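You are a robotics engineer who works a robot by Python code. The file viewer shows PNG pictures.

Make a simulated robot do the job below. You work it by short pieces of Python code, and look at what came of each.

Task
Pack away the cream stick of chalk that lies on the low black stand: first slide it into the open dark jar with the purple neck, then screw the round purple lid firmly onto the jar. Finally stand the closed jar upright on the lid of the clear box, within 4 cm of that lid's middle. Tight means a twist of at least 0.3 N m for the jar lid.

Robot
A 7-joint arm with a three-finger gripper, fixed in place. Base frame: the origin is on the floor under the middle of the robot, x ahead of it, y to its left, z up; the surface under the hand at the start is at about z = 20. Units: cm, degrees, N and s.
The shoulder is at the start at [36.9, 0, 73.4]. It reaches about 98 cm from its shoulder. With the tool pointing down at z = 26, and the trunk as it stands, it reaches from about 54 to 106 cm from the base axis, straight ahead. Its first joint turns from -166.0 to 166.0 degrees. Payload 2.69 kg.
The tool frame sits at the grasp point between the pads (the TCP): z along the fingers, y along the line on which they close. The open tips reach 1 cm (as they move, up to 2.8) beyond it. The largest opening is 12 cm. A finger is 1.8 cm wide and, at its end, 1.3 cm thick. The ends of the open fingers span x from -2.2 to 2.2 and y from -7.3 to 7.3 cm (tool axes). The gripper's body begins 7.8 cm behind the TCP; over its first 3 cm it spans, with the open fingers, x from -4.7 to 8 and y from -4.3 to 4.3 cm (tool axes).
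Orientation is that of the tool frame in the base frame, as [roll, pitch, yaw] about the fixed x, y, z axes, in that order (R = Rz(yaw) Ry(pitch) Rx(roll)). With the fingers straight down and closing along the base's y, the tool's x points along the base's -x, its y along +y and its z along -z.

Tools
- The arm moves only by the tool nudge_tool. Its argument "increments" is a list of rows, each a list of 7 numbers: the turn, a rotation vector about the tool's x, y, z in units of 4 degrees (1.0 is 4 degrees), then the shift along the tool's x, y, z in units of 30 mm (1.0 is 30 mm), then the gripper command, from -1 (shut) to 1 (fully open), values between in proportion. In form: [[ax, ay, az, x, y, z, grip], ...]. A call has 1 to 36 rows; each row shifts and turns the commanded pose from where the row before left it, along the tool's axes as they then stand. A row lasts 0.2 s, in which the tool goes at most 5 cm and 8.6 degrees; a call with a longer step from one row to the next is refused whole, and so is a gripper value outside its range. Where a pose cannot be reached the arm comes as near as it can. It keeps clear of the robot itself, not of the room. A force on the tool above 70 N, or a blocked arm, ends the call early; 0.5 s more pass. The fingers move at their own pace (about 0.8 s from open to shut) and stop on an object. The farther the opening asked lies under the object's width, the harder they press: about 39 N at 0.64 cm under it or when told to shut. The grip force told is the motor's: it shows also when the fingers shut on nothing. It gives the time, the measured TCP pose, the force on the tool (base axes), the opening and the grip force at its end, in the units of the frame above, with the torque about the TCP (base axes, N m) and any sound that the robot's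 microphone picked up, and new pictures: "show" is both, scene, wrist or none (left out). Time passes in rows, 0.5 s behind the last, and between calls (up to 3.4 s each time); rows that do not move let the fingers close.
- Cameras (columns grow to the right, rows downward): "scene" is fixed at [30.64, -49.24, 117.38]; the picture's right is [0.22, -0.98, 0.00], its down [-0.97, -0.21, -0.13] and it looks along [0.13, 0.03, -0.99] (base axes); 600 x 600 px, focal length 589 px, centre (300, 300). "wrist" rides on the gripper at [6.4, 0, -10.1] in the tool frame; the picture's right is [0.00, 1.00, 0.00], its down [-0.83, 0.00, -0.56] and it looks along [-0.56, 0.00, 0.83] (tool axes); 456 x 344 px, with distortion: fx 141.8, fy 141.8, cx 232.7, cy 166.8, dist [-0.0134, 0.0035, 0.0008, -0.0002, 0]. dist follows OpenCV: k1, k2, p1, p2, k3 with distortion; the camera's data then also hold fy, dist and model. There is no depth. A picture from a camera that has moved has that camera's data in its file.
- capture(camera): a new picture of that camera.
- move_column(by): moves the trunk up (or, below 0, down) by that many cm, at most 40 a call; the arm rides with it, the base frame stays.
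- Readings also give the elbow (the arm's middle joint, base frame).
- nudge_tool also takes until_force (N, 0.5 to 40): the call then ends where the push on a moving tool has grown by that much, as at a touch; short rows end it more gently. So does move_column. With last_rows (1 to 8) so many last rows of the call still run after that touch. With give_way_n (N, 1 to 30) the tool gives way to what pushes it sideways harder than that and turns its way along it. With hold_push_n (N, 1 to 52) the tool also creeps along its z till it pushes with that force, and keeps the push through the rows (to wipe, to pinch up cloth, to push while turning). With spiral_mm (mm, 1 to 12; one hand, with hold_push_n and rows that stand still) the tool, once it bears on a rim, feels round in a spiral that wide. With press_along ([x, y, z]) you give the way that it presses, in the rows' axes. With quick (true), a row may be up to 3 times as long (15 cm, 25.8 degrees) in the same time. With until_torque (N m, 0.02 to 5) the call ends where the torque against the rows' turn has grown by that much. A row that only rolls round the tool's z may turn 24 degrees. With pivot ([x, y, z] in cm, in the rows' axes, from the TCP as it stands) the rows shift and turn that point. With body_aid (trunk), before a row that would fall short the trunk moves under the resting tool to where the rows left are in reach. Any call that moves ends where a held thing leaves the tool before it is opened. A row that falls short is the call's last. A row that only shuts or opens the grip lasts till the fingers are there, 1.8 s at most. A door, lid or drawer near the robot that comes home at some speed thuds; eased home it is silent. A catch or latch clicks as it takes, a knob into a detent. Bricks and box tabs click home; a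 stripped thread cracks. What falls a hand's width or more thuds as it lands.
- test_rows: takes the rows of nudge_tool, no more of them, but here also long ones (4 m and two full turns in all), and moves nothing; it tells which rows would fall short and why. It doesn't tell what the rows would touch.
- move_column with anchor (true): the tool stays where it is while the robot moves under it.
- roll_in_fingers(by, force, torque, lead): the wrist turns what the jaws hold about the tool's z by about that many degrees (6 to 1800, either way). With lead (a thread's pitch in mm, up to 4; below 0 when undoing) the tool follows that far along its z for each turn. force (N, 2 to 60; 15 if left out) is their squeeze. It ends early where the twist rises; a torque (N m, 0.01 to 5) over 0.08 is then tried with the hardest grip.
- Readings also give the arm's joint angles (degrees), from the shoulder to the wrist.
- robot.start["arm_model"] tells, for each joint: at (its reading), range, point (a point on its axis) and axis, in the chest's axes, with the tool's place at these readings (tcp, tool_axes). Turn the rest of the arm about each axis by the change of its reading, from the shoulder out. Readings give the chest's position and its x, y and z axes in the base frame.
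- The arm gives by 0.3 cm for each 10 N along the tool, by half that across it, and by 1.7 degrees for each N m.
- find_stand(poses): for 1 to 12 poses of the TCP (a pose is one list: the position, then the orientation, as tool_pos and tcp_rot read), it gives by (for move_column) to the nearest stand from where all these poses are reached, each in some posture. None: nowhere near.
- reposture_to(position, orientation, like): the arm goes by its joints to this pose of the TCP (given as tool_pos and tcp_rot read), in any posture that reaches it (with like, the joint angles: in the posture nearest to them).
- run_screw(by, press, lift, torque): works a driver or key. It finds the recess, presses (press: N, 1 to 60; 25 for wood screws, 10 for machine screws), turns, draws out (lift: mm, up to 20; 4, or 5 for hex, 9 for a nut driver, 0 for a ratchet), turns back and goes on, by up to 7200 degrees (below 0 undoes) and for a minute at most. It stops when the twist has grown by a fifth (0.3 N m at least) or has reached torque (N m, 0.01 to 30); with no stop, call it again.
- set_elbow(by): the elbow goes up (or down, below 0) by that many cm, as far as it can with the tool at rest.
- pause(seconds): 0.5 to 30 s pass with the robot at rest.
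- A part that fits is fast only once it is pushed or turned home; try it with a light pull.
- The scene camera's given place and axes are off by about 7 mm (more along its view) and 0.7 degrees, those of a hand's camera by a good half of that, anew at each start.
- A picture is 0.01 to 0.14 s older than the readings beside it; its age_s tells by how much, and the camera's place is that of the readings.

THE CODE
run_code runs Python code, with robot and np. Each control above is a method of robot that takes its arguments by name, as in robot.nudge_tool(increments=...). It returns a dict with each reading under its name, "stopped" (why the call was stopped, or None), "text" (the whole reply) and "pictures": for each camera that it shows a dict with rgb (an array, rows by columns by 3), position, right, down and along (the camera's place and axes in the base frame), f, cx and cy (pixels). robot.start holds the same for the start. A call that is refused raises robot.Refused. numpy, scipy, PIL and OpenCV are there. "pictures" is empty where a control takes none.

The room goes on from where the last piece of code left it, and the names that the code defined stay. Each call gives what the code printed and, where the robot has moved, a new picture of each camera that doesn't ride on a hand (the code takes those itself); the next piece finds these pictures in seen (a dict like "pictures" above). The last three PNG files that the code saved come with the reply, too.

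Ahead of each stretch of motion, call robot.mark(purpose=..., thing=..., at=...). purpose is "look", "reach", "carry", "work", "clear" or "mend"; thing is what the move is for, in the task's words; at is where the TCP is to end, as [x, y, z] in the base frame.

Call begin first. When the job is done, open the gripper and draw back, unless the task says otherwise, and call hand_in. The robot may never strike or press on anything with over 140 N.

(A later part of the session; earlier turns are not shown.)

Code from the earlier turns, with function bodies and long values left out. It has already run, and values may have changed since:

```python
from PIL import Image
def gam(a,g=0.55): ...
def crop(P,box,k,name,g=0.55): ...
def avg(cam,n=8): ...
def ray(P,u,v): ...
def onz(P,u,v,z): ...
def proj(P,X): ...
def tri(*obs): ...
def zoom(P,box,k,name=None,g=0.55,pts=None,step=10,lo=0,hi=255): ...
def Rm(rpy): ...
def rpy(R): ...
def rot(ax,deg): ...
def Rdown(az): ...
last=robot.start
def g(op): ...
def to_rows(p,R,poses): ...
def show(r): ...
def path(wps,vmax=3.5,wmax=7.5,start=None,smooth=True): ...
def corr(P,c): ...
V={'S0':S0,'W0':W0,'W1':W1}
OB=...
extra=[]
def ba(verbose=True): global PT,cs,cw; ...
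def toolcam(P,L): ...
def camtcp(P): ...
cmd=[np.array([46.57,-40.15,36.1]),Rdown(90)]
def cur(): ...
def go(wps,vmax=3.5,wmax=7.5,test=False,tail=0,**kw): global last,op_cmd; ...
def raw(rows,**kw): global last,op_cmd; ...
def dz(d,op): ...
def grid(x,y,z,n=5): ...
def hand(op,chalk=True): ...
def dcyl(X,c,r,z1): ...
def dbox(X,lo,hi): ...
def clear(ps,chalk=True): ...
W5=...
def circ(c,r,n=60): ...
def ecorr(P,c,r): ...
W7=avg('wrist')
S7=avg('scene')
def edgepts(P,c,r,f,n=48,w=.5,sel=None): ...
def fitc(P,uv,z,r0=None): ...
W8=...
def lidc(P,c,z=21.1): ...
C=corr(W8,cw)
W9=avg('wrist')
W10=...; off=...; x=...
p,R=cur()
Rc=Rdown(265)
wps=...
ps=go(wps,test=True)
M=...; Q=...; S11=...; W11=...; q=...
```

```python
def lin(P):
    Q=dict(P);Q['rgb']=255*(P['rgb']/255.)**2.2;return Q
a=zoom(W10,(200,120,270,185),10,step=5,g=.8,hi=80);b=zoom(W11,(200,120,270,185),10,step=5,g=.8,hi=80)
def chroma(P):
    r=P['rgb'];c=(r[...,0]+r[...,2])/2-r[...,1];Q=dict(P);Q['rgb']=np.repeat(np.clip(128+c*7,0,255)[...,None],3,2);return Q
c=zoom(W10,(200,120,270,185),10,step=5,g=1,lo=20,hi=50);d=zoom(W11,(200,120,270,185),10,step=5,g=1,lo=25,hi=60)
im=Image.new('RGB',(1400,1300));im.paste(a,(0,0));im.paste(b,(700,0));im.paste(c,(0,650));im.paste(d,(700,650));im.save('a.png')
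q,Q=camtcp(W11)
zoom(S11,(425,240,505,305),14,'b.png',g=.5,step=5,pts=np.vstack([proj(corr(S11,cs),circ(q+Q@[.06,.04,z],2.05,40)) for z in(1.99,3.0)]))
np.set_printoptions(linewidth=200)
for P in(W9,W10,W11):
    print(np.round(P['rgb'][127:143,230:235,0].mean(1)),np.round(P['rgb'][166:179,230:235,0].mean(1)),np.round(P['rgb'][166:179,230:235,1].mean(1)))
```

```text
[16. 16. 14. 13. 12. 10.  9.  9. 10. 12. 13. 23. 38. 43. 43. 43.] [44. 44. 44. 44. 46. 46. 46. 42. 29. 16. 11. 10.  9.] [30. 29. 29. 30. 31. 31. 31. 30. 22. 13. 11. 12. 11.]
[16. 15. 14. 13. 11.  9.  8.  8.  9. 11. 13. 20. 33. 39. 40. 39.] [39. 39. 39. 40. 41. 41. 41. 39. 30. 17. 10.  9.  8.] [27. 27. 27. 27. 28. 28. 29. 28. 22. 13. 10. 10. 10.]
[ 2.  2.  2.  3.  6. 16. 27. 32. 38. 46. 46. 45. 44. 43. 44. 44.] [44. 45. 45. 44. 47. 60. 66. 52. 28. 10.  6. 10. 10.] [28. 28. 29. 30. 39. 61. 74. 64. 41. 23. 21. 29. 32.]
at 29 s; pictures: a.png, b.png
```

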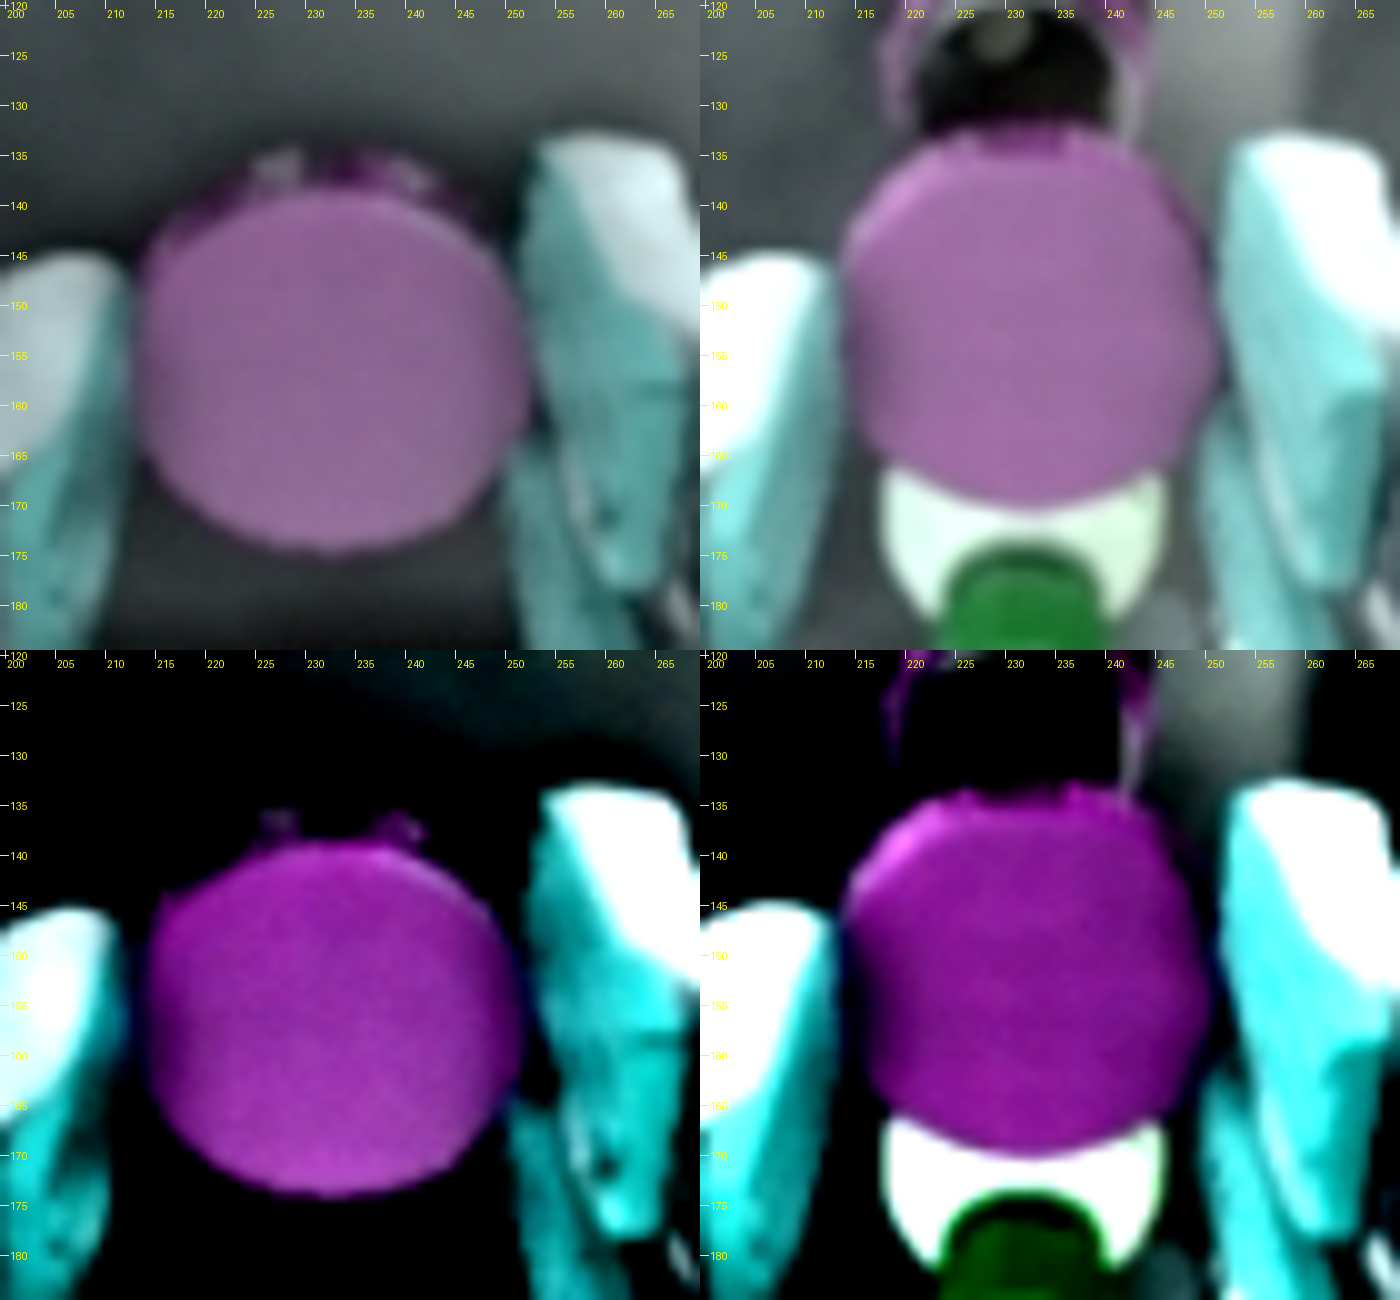

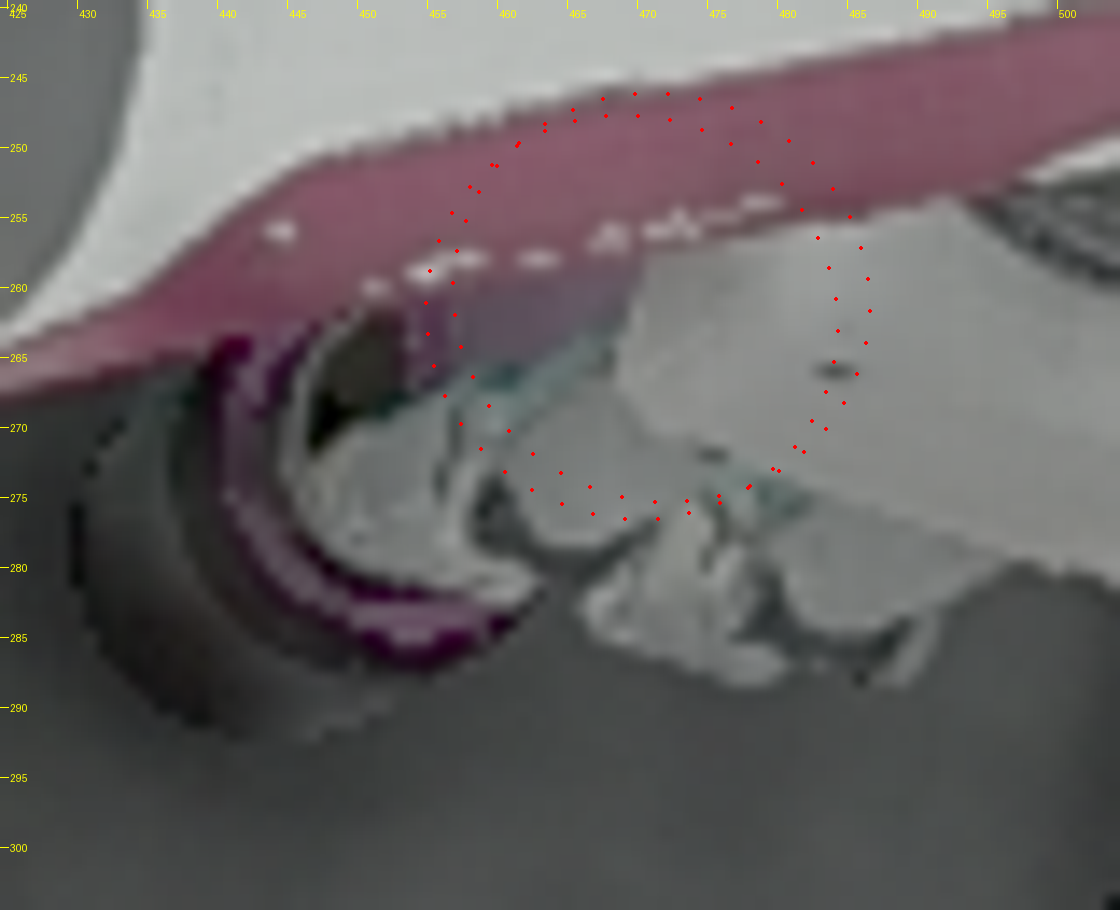

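```python
W12=avg('wrist');print(np.round(W12['rgb'][127:143,230:235,0].mean(1)),np.round(W12['rgb'][166:179,230:235,1].mean(1)))
q,Q=camtcp(W11);C=corr(W11,cw)
for z in(1.99,2.4,2.7):
    print(z,proj(C,[q+Q@np.array(t) for t in([2.11,0,z+1.05],[2.11,0,z],[-1.99,0,z])])[:,1])
uv=edgepts(C,M,1.43,lambda a:-a.sum(-1),w=.3,sel=lambda t:np.sin(t)<.1)
print('mouth',fitc(C,uv,28.27),fitc(C,uv,28.27,1.43))
uv2=edgepts(C,M-[0,0,1.35],2.06,lambda a:a[...,0]+a[...,2],w=.25,sel=lambda t:np.sin(t)<-.45)
print('flange',fitc(C,uv2,26.92),fitc(C,uv2,26.92,2.06))
print(Q.T@(M-q))
zoom(W11,(205,100,260,175),14,'b.png',step=5,hi=90,g=.7,pts=np.vstack([uv,uv2,proj(C,circ(q+Q@[.06,.04,2.7],2.05,40))]))
```

```text
[ 2.  2.  2.  3.  6. 17. 27. 33. 40. 47. 47. 45. 44. 44. 44. 45.] [28. 29. 29. 30. 40. 62. 75. 65. 42. 24. 22. 30. 32.]
1.99 [134.58 138.73 174.37]
2.4 [133.1  137.05 172.15]
2.7 [132.06 135.87 170.59]
mouth (array([ 52.01, -68.19,   1.51]), np.float64(0.034161624316503686)) (array([ 52.  , -68.28,   2.  ]), np.float64(0.04242125082307169))
flange (array([ 52.02, -68.24,   2.04]), np.float64(0.014861405673870783)) (array([ 52.02, -68.21,   2.  ]), np.float64(0.015826827942311744))
[ 0.1  -0.17 10.24]
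at 29 s; pictures: b.png
```

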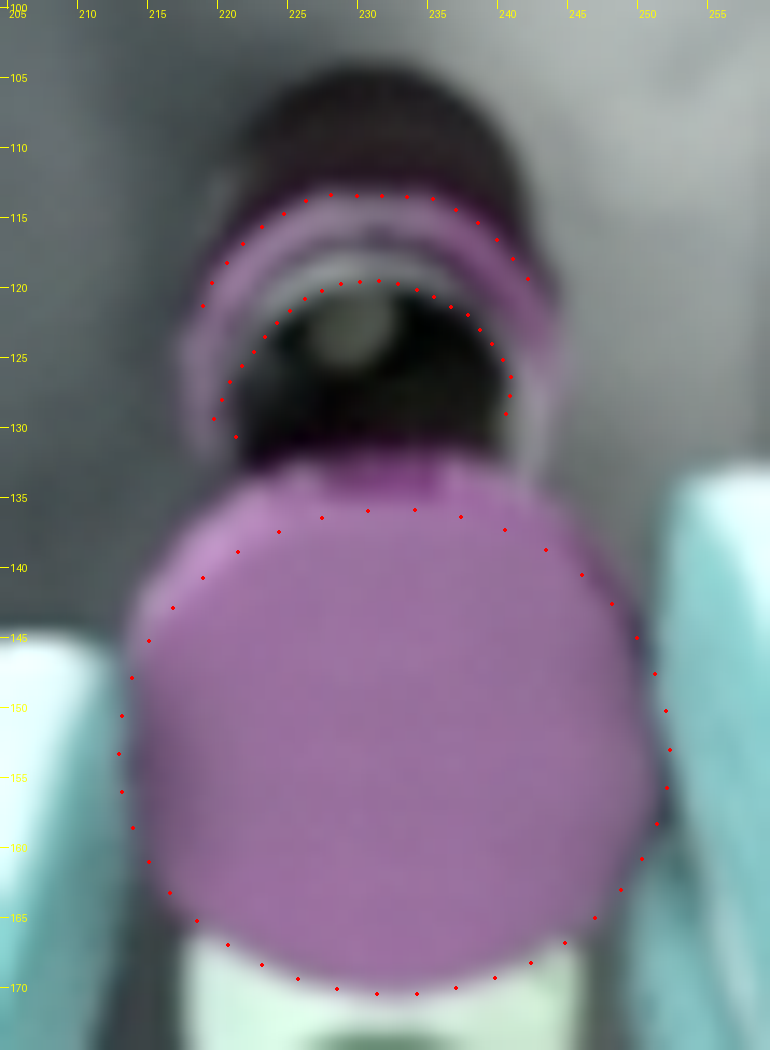

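```python
w=np.array([.5,1,1.2,1.2,1,.6,.3]);w=w/w.sum()
raw([[0,0,0,float(.06*a/3),float(-.17*a/3),float(5.8*a/3),g(3.2)] for a in w])
W13=avg('wrist');q,Q=camtcp(W13);C=corr(W13,cw);print(q,rpy(Q),Q.T@(M-q))
def base(P):
    C=corr(P,cw);uv=edgepts(C,[M[0],M[1],20.2],2.25,lambda a:-a.sum(-1),w=.5,sel=lambda t:np.sin(t)<-.35);return fitc(C,uv,20.2),fitc(C,uv,20.2,2.25)
print(base(W11),base(W13))
zoom(W13,(200,100,265,180),13,'b.png',step=5,hi=90,g=.7,pts=np.vstack([proj(C,circ(M-[0,0,1.35],2.06,40)),proj(C,circ(q+Q@[.06,.04,2.7],2.05,40))]))
```

```text
time_s: 31.3
tool_pos: [52.07, -68.28, 32.73]
tcp_rot: [-179.9, 0.1, -95.0]
wrist_force: [-0.2, 0.0, 1.5]
wrist_torque: [0.0, -0.03, 0.01]
opening: 4.05
gripper_force: 37.8
joint angles: [88.9, 87.4, 34.6, 42.0, -41.3, 58.9, -147.6]
elbow: [39.73, -39.52, 71.76]
joints allow a turn about the tool's z of: [350.0, -30.0]
trunk travel left (down, up): [-3.0, 55.6]
chest position: [36.96, -0.04, 73.39]
chest axes: [[1.0, 0.0, -0.0011], [0.0, 1.0, 0.0013], [0.0011, -0.0013, 1.0]]
[ 52.03 -68.2   32.81] [-179.89    0.22  -94.8 ] [0.01 0.03 4.54]
((array([ 52.06, -68.23,   2.15]), np.float64(0.05219485569316025)), (array([ 52.09, -68.12,   2.  ]), np.float64(0.05126040677884386))) ((array([ 52.13, -68.08,   2.28]), np.float64(0.01916662584015241)), (array([ 52.12, -68.11,   2.  ]), np.float64(0.01931509282727109)))
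at 31 s; pictures: scene, b.png
```

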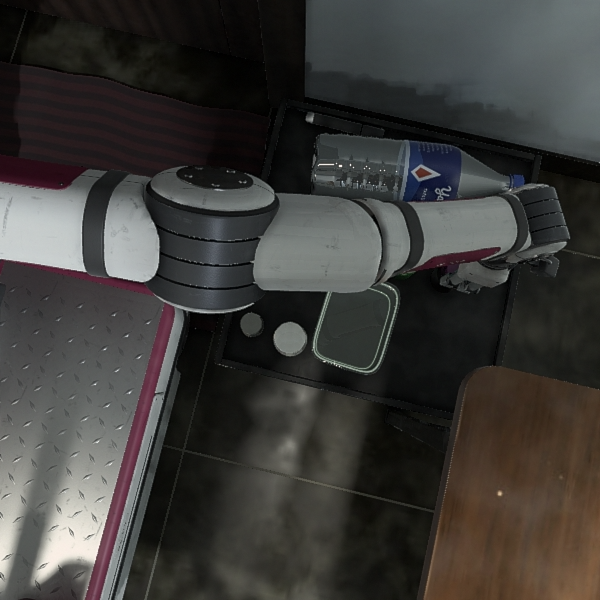

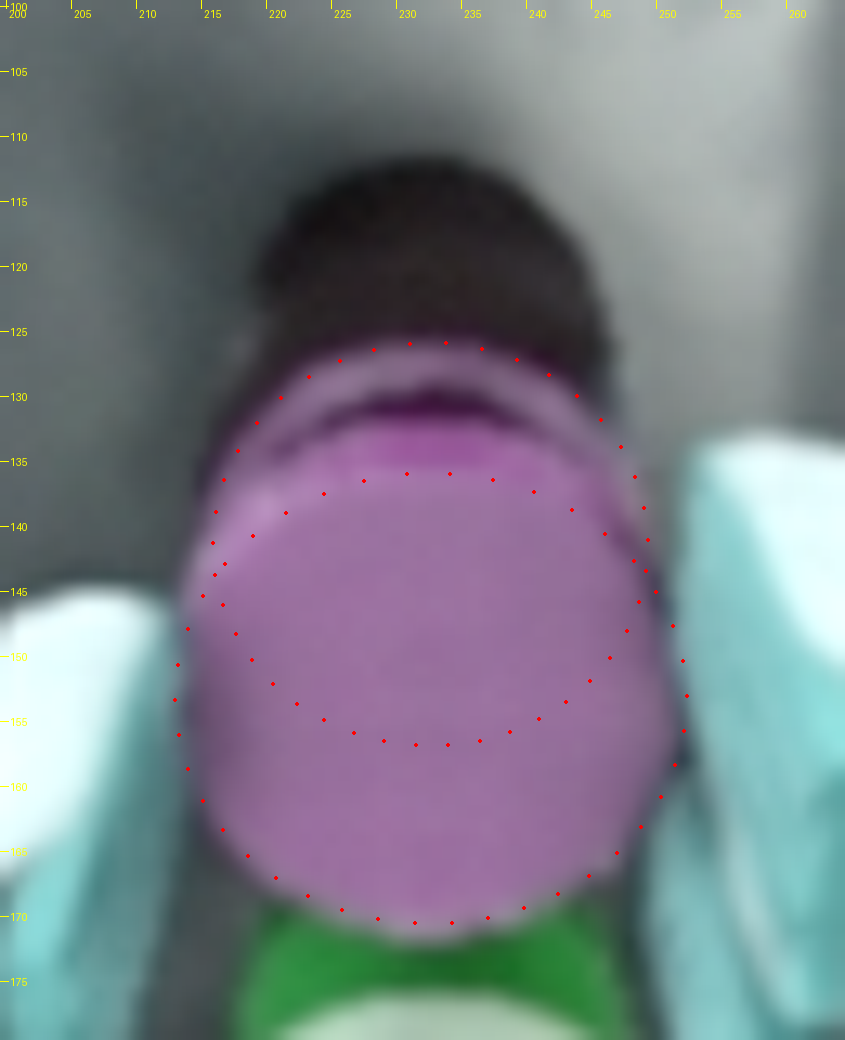

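```python
raw([[0,0,0,0,-.03/3,.3/3,g(3.2)]]+[dz(.12,3.2)]*15,until_force=5)
W14=avg('wrist');q,Q=camtcp(W14);C=corr(W14,cw);print(q,rpy(Q),Q.T@(M-q))
zoom(W14,(200,100,265,180),13,'b.png',step=5,hi=90,g=.7,pts=np.vstack([proj(C,circ(M-[0,0,1.35],2.06,40)),proj(C,circ(q+Q@[.06,.04,2.7],2.05,40))]))
```

```text
time_s: 34.1
tool_pos: [52.11, -68.37, 31.56]
tcp_rot: [-179.9, 0.0, -95.0]
wrist_force: [-1.2, 0.4, 1.3]
wrist_torque: [-0.07, -0.01, 0.01]
opening: 4.05
gripper_force: 38.2
joint angles: [88.4, 88.9, 34.4, 40.4, -41.3, 58.4, -148.0]
elbow: [40.11, -39.37, 71.0]
joints allow a turn about the tool's z of: [350.0, -30.0]
trunk travel left (down, up): [-3.1, 55.5]
chest position: [36.96, -0.04, 73.39]
chest axes: [[1.0, 0.0, -0.001], [0.0, 1.0, 0.0012], [0.001, -0.0012, 1.0]]
stopped in row 12: the force on the tool changed by as much as was asked; the commanded pose now lies on the row's line, as far along as the tool got
[ 52.06 -68.24  31.63] [-179.91   -0.07  -94.84] [-0.05  0.07  3.36]
at 34 s; pictures: scene, b.png
```

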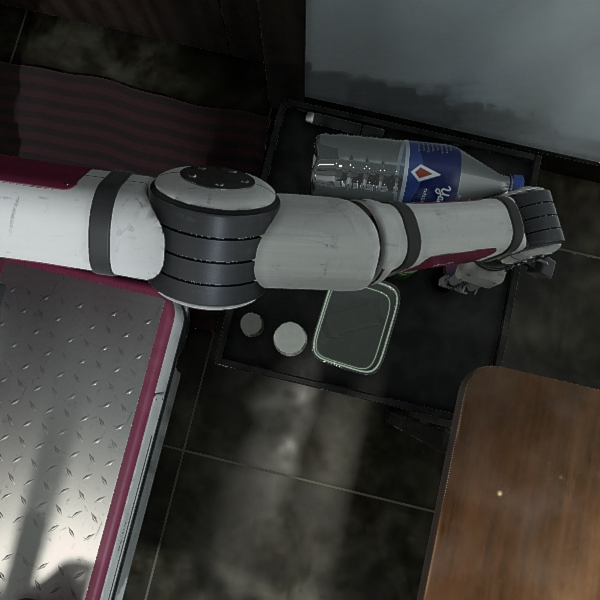

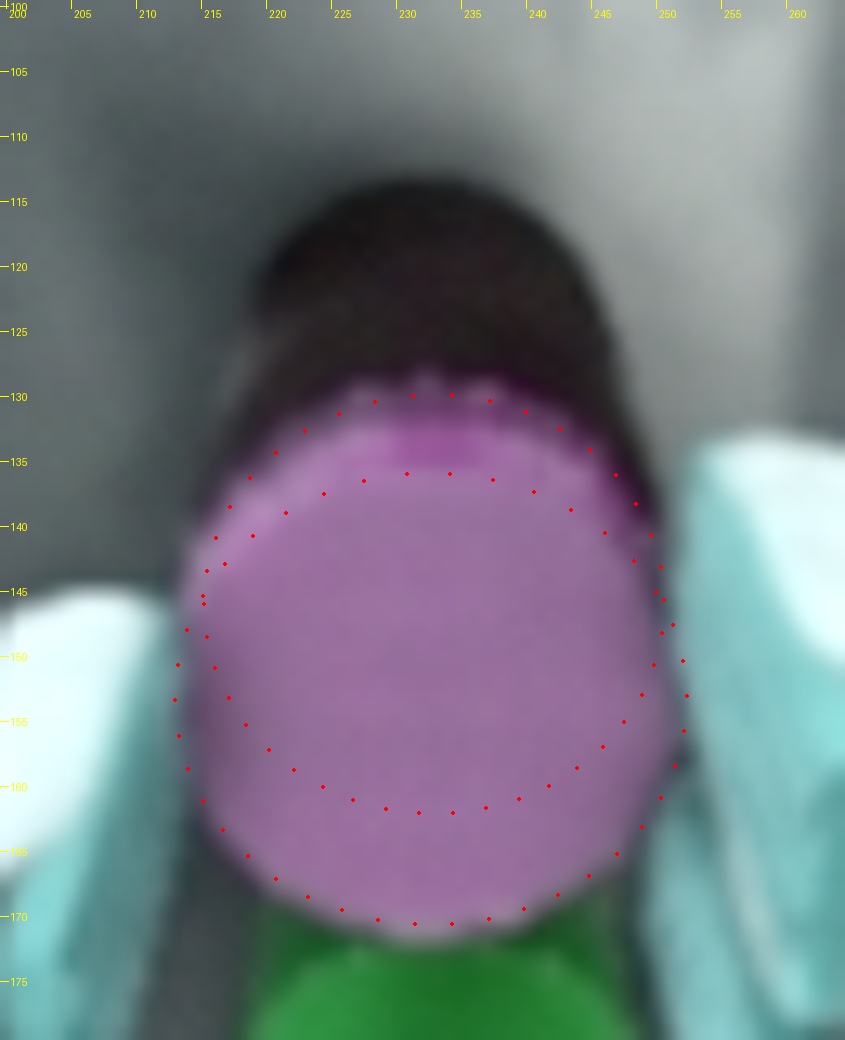

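```python
def intool(P,u,v,x):
    q,Q=camtcp(P);o,d=ray(corr(P,cw),u,v);o=Q.T@(o-q);d=Q.T@d;return o+d*(x-o[0])/d[0]
print('knuckle',intool(W8,307,164,2.3),intool(W8,294,160,2.3),intool(W8,163.5,179,1.0),intool(W8,175,175.5,1.0))
def sil(P,u,v,c):
    o,d=ray(corr(P,cw),u,v);t=(c[:2]-o[:2])@d[:2]/(d[:2]@d[:2]);X=o+t*d;return round(X[2],2),round(np.linalg.norm(X[:2]-c[:2]),2)
print([sil(W5,u,v,PT['oil']) for u,v in((301,10),(298.5,40),(298,60),(301,78),(307,92),(307,105),(305,128))])
print('dist',np.linalg.norm((PT['oil']-M)[:2]))
print([sil(W7,u,v,M) for u,v in((204.5,40),(260.5,40),(207,95),(258.5,97),(214,113),(210.3,117.7),(255.7,117.5),(214.5,130),(251.5,130))])
print(robot.test_rows(increments=[[0,0,4,0,0,0,g(3.2)]]*20)['text'])
```

```text
knuckle [ 2.3   4.83 -2.67] [ 2.3   4.17 -2.17] [ 1.   -4.83 -2.53] [ 1.   -4.15 -2.12]
[(np.float64(25.48), np.float64(2.53)), (np.float64(27.2), np.float64(2.51)), (np.float64(28.44), np.float64(2.42)), (np.float64(29.64), np.float64(2.1)), (np.float64(30.62), np.float64(1.59)), (np.float64(31.54), np.float64(1.49)), (np.float64(33.25), np.float64(1.44))]
dist 7.542118590047096
[(np.float64(21.3), np.float64(2.14)), (np.float64(21.35), np.float64(2.23)), (np.float64(25.2), np.float64(2.15)), (np.float64(25.39), np.float64(2.21)), (np.float64(26.61), np.float64(1.62)), (np.float64(27.0), np.float64(1.96)), (np.float64(27.02), np.float64(2.03)), (np.float64(28.04), np.float64(1.64)), (np.float64(28.07), np.float64(1.69))]
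every row is in reach
at 34 s; pictures: scene
```

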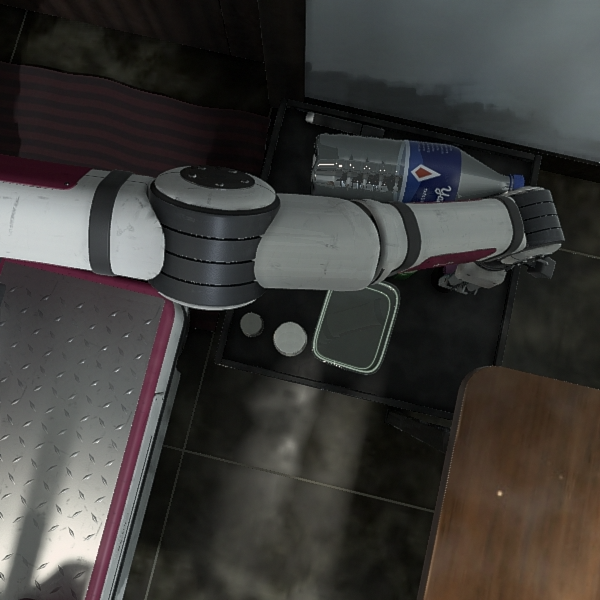

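```python
robot.mark(purpose='work',thing='round purple lid',at=[52.05,-68.2,31.2])
raw([[0,0,2,0,0,0,g(3.2)]]+[[0,0,4,0,0,0,g(3.2)]]*18+[[0,0,2,0,0,0,g(3.2)]],hold_push_n=8,until_torque=0.15)
def look(name='b.png',z=2.6):
    P=avg('wrist');q,Q=camtcp(P);C=corr(P,cw);print(q,rpy(Q),Q.T@(M-q))
    zoom(P,(190,100,275,195),11,name,step=5,hi=110,g=.7,pts=np.vstack([proj(C,circ([M[0],M[1],20.1],2.2,30)),proj(C,circ(q+Q@[.06,.04,z],2.05,40))]));return P
W15=look();zoom(W15,(0,0,456,344),2,'a.png',step=20);
```

```text
time_s: 38.5
tool_pos: [52.2, -68.32, 31.48]
tcp_rot: [-180.0, -0.5, -38.8]
wrist_force: [1.0, 1.7, 8.0]
wrist_torque: [0.01, -0.19, 0.02]
opening: 4.05
gripper_force: 38.2
joint angles: [72.0, 86.4, -16.5, 40.5, 20.7, 54.7, 133.5]
elbow: [47.85, -37.83, 72.19]
joints allow a turn about the tool's z of: [40.0, -330.0]
trunk travel left (down, up): [-3.1, 55.5]
chest position: [36.95, -0.02, 73.4]
chest axes: [[1.0, 0.0, -0.001], [0.0, 1.0, 0.0009], [0.001, -0.0009, 1.0]]
[ 52.29 -68.26  31.53] [-179.9    -0.4   -38.55] [-0.29  0.13  3.25]
at 38 s; pictures: scene, b.png, a.png
```

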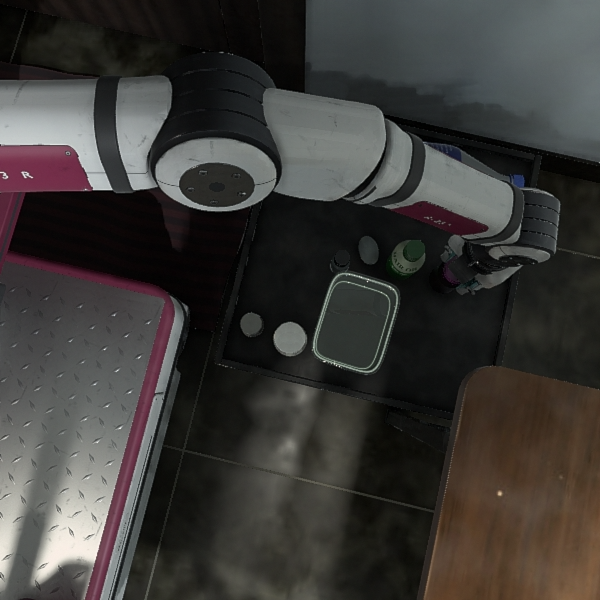

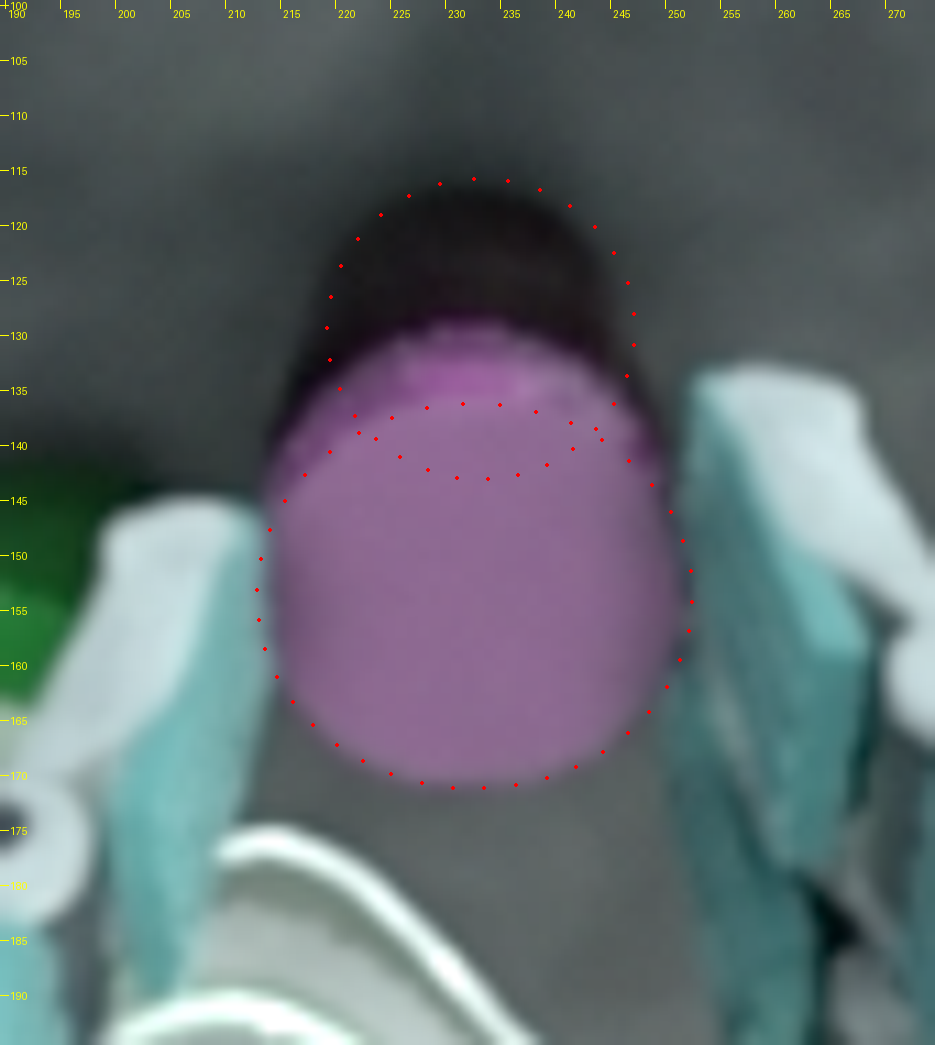

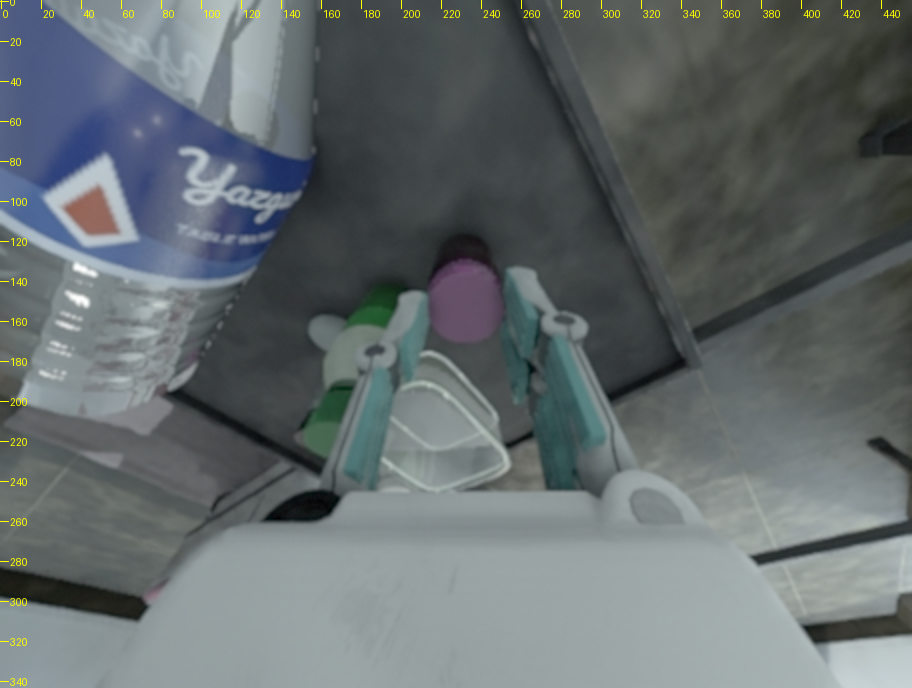

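```python
p,R=cur();d=R.T@np.array([-.2,.08,0])
raw([dz(0,5.1),[0,0,-3,float(d[0]/3),float(d[1]/3),0,g(5.1)]]+[[0,0,-5.8,0,0,0,g(5.1)]]*12+[[0,0,-3,0,0,0,g(5.1)]])
W16=look();S16=avg('scene')
zoom(S16,(400,230,505,310),10,'a.png',g=.5);
```

```text
Traceback (most recent call last):
  File "code30", line 3, in <module>
    raw([dz(0,5.1),[0,0,-3,float(d[0]/3),float(d[1]/3),0,g(5.1)]]+[[0,0,-5.8,0,0,0,g(5.1)]]*12+[[0,0,-3,0,0,0,g(5.1)]])
    ~~~^^^^^^^^^^^^^^^^^^^^^^^^^^^^^^^^^^^^^^^^^^^^^^^^^^^^^^^^^^^^^^^^^^^^^^^^^^^^^^^^^^^^^^^^^^^^^^^^^^^^^^^^^^^^^^^^
  File "code11", line 4, in raw
    last=robot.nudge_tool(increments=rows,**kw);op_cmd=(rows[-1][6]+1)*6;print(last['text'])
Refused: row 2 steps farther than a row can; nothing moved
at 38 s; pictures: scene
```

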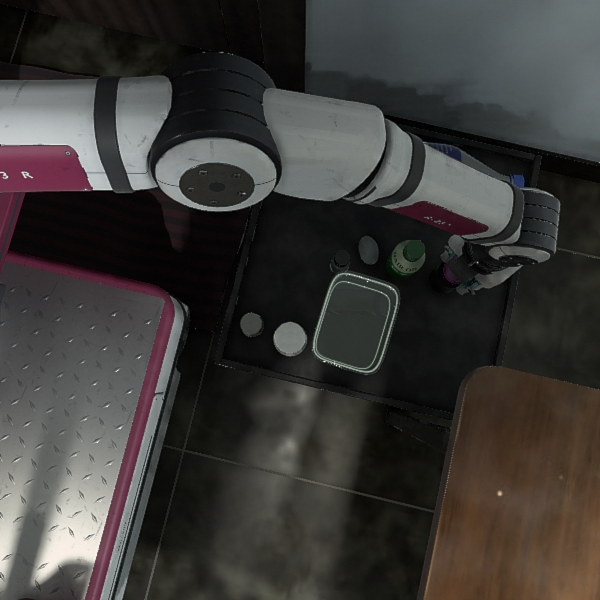

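```python
raw([dz(0,5.1),[0,0,-2,float(d[0]/3),float(d[1]/3),0,g(5.1)]]+[[0,0,-5.5,0,0,0,g(5.1)]]*13+[[0,0,-2.5,0,0,0,g(5.1)]])
W16=look();S16=avg('scene')
zoom(S16,(400,230,505,310),10,'a.png',g=.5);
```

```text
time_s: 42.7
tool_pos: [51.87, -68.1, 31.11]
tcp_rot: [-179.9, 0.0, -94.7]
wrist_force: [0.1, 0.3, 0.1]
wrist_torque: [0.0, -0.01, -0.02]
opening: 5.11
gripper_force: 0.1
joint angles: [87.5, 88.8, 30.7, 40.4, -37.4, 57.2, -149.6]
elbow: [40.68, -39.33, 71.07]
joints allow a turn about the tool's z of: [350.0, -20.0]
trunk travel left (down, up): [-3.1, 55.5]
chest position: [36.89, -0.06, 73.46]
chest axes: [[1.0, 0.0, -0.0011], [0.0, 1.0, 0.0013], [0.0011, -0.0013, 1.0]]
[ 51.92 -68.09  31.15] [179.99  -0.01 -94.47] [ 0.09 -0.1   2.88]
at 43 s; pictures: scene, b.png, a.png
```

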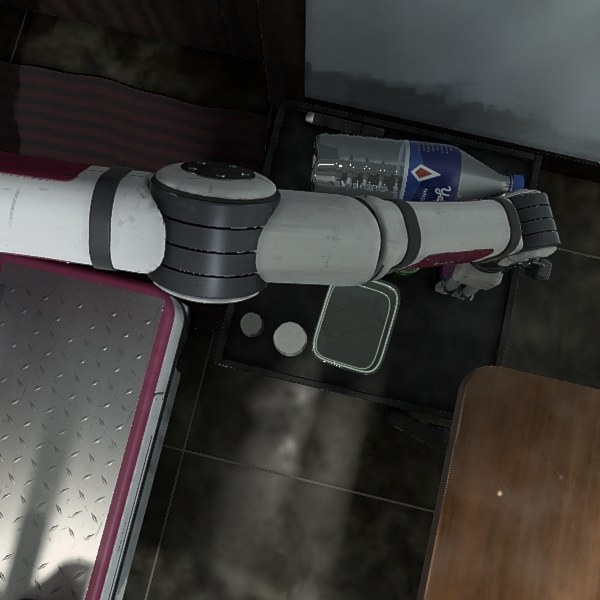

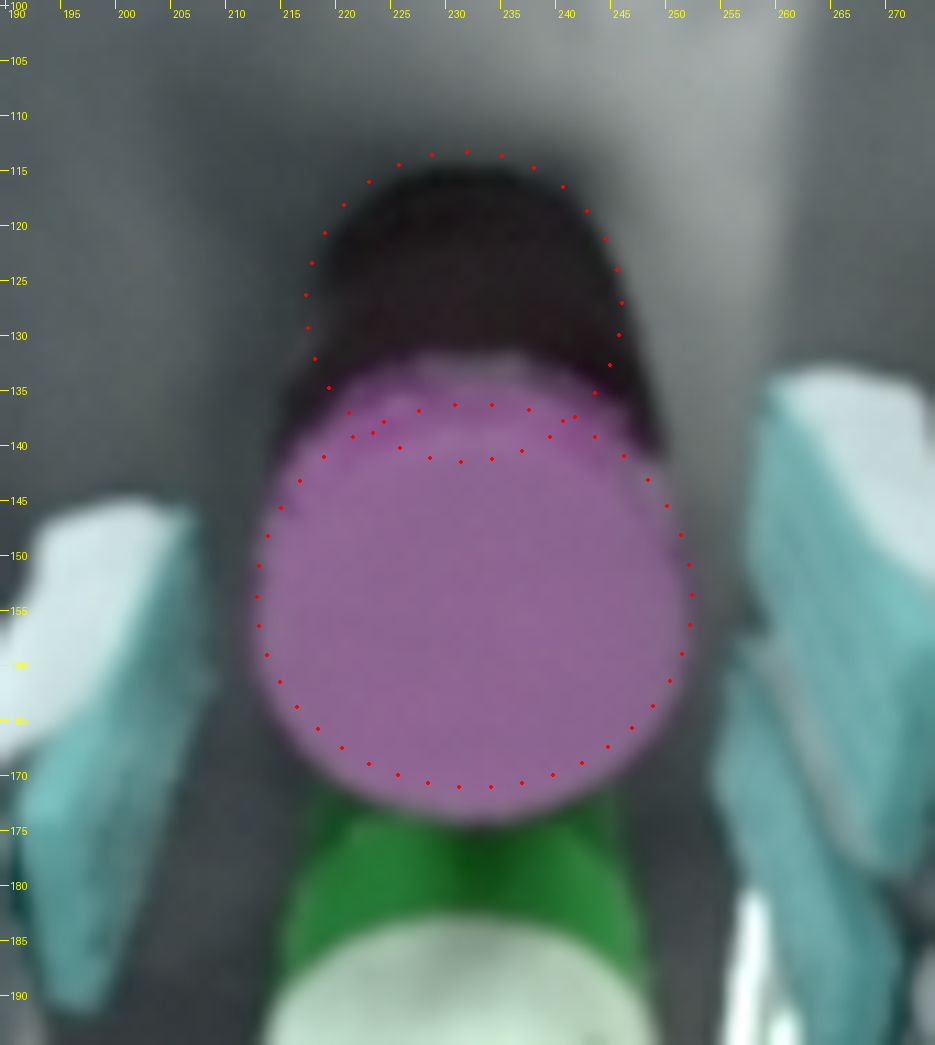

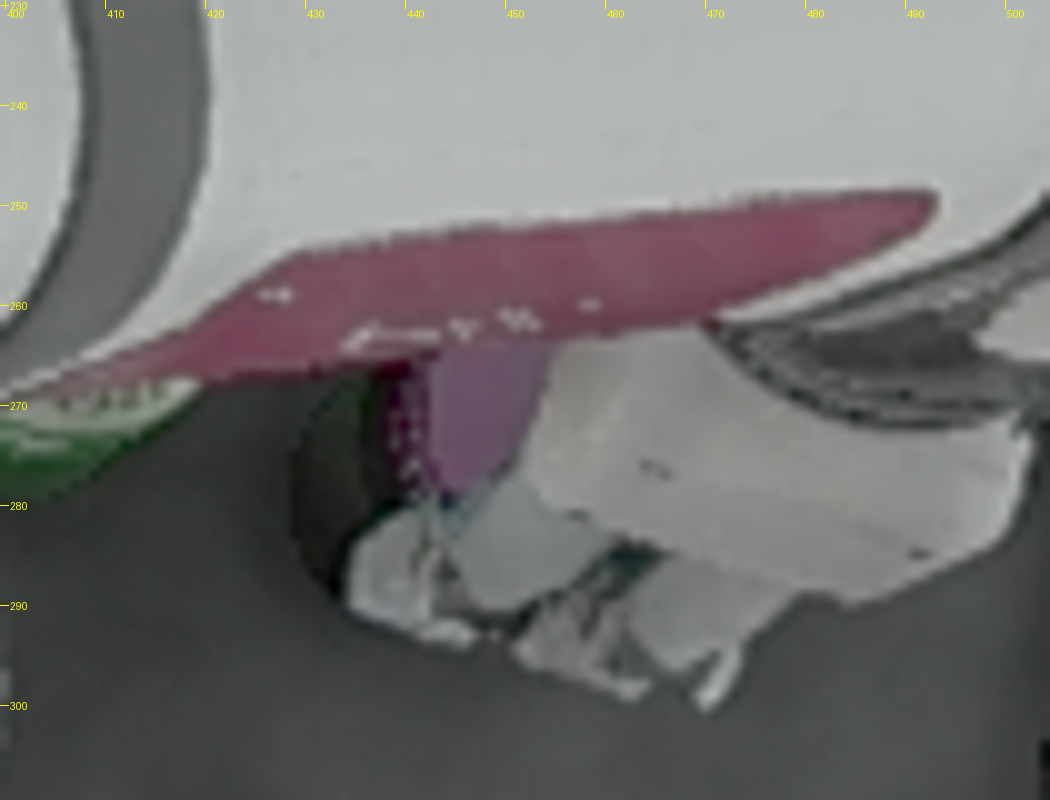

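```python
def lidfit(P,z):
    q,Q=camtcp(P);C=corr(P,cw);az=np.arctan2(Q[1,0],Q[0,0])
    uv=edgepts(C,[q[0],q[1],z],2.05,lambda a:a[...,0]+a[...,2]-a[...,1],w=.4,sel=lambda t:np.cos(t-az)<.15)
    x,e=fitc(C,uv,z);return x,e,Q.T@(np.array([x[0],x[1],z])-q)
for z in(28.7,28.9,29.1):print(z,lidfit(W16,z))
print(base(W16))
o=lidfit(W16,28.9)[2]
if np.abs(o[:2]).max()<.25:
    raw([[0,0,0,float(o[0]*.8/6),float(o[1]*.6/6),.55/6,g(5.1)]]*2+[dz(0,4.6),dz(0,3.2),dz(0,3.2)])
    W17=look(z=1.7)
```

```text
28.7 (array([ 51.93, -67.85,   2.03]), np.float64(0.013578204200366425), array([-0.24,  0.01,  2.45]))
28.9 (array([ 51.91, -67.97,   2.  ]), np.float64(0.015339603437912288), array([-0.12,  0.01,  2.25]))
29.1 (array([ 51.9 , -68.08,   1.97]), np.float64(0.013468304676550247), array([-0.01,  0.01,  2.05]))
((array([ 51.95, -68.04,   2.23]), np.float64(0.03648683211939696)), (array([ 51.95, -68.02,   2.  ]), np.float64(0.03694853932542088)))
time_s: 44.5
tool_pos: [52.01, -67.94, 30.55]
tcp_rot: [180.0, -0.2, -94.9]
wrist_force: [-0.1, 0.5, 0.2]
mean force: [-0.21, 0.17, -0.05]
wrist_torque: [-0.02, 0.01, 0.02]
opening: 3.98
gripper_force: 39.0
joint angles: [87.3, 89.2, 30.4, 40.4, -37.4, 56.5, -149.1]
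elbow: [40.73, -38.79, 70.87]
joints allow a turn about the tool's z of: [350.0, -20.0]
trunk travel left (down, up): [-3.1, 55.5]
chest position: [36.89, -0.06, 73.46]
chest axes: [[1.0, 0.0, -0.0011], [0.0, 1.0, 0.0012], [0.0011, -0.0012, 1.0]]
[ 51.95 -68.    30.61] [179.91  -0.13 -94.74] [ 0.18 -0.07  2.34]
at 44 s; pictures: scene, b.png
```

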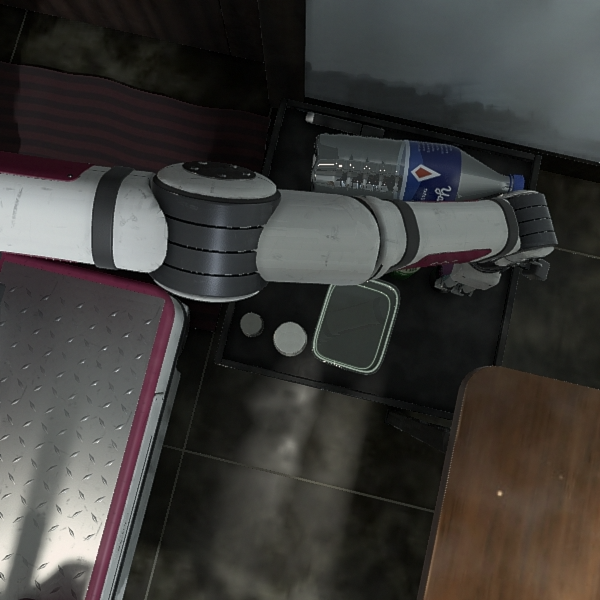

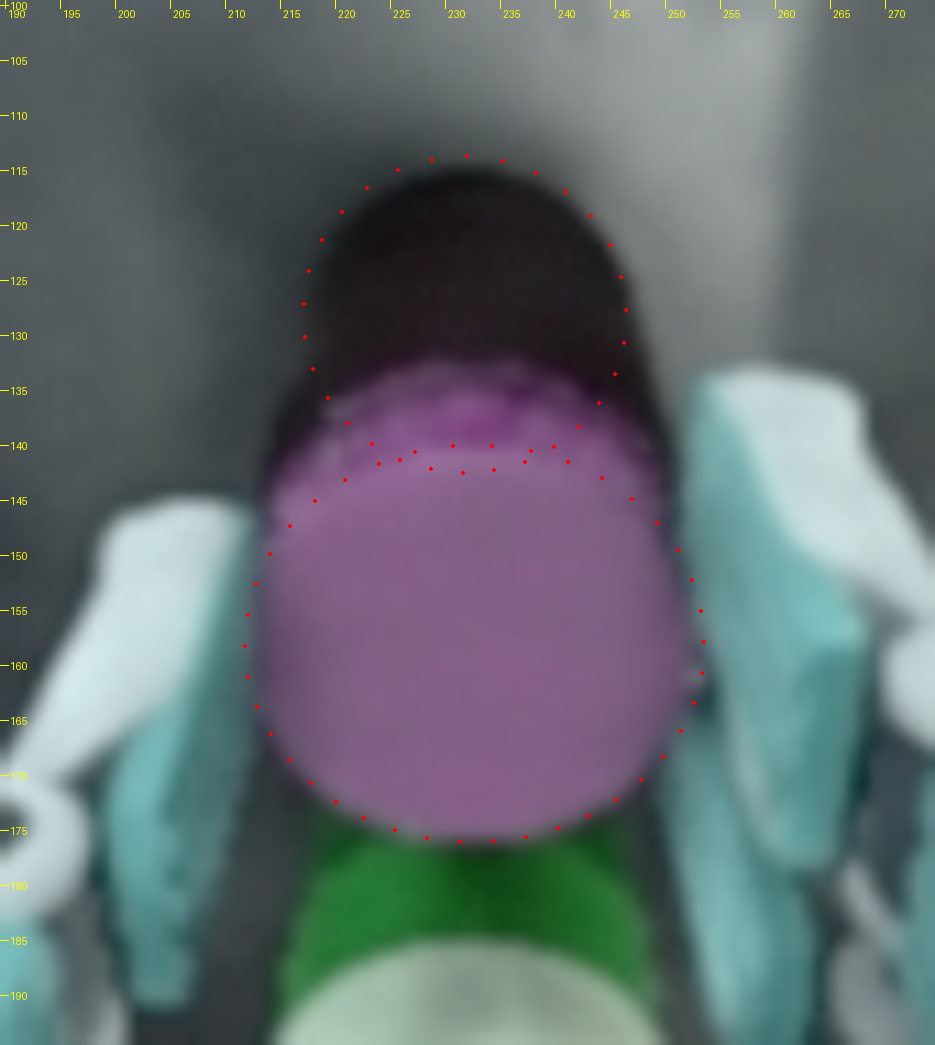

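```python
def turn(n,step=4,lead=2): return [dz(0,3.2)]*lead+[[0,0,step/2,0,0,0,g(3.2)]]+[[0,0,step,0,0,0,g(3.2)]]*n
raw(turn(8,4,3),hold_push_n=20,until_torque=0.15)
W18=look(z=1.7)
```

```text
time_s: 47.3
tool_pos: [51.95, -68.2, 30.32]
tcp_rot: [179.8, 0.1, 129.2]
wrist_force: [-0.7, 3.1, 18.4]
wrist_torque: [0.29, 0.07, 0.07]
opening: 3.98
gripper_force: 37.9
joint angles: [80.6, 87.8, 9.2, 38.5, -11.1, 54.2, -22.9]
elbow: [44.08, -38.54, 71.18]
joints allow a turn about the tool's z of: [210.0, -160.0]
trunk travel left (down, up): [-3.1, 55.5]
chest position: [36.86, -0.01, 73.48]
chest axes: [[1.0, 0.0, -0.0007], [0.0, 1.0, 0.0005], [0.0007, -0.0005, 1.0]]
[ 51.87 -68.1   30.44] [179.86   0.24 129.52] [-0.14  0.05  2.17]
at 47 s; pictures: scene, b.png
```

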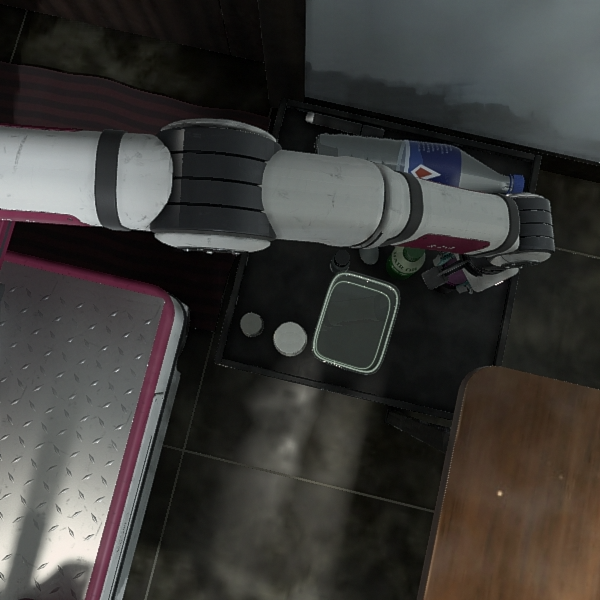

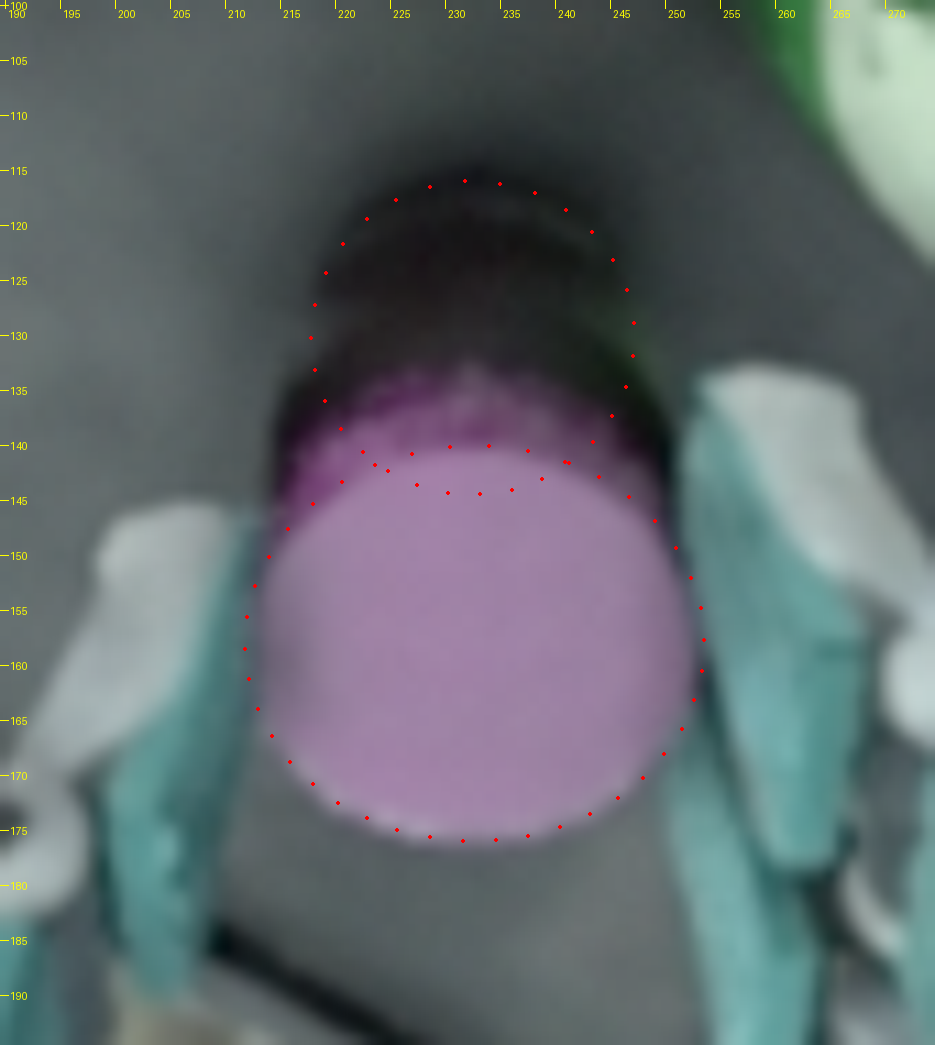

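```python
raw(turn(11,3.5,2),hold_push_n=35,until_torque=0.2)
W19=look(z=1.7)
```

```text
time_s: 51.4
tool_pos: [52.01, -68.62, 30.12]
tcp_rot: [179.2, -0.2, -31.5]
wrist_force: [-3.2, -1.2, 35.4]
wrist_torque: [0.14, 0.23, 0.13]
opening: 3.98
gripper_force: 37.4
joint angles: [72.4, 89.4, -16.9, 36.4, 20.2, 55.3, 127.2]
elbow: [47.57, -37.93, 70.26]
joints allow a turn about the tool's z of: [50.0, -320.0]
trunk travel left (down, up): [-3.1, 55.5]
chest position: [36.92, -0.07, 73.4]
chest axes: [[1.0, 0.0, -0.0003], [0.0, 1.0, -0.0001], [0.0003, 0.0001, 1.0]]
[ 51.91 -68.58  30.32] [179.13  -0.16 -31.21] [-0.13 -0.41  2.05]
at 51 s; pictures: scene, b.png
```

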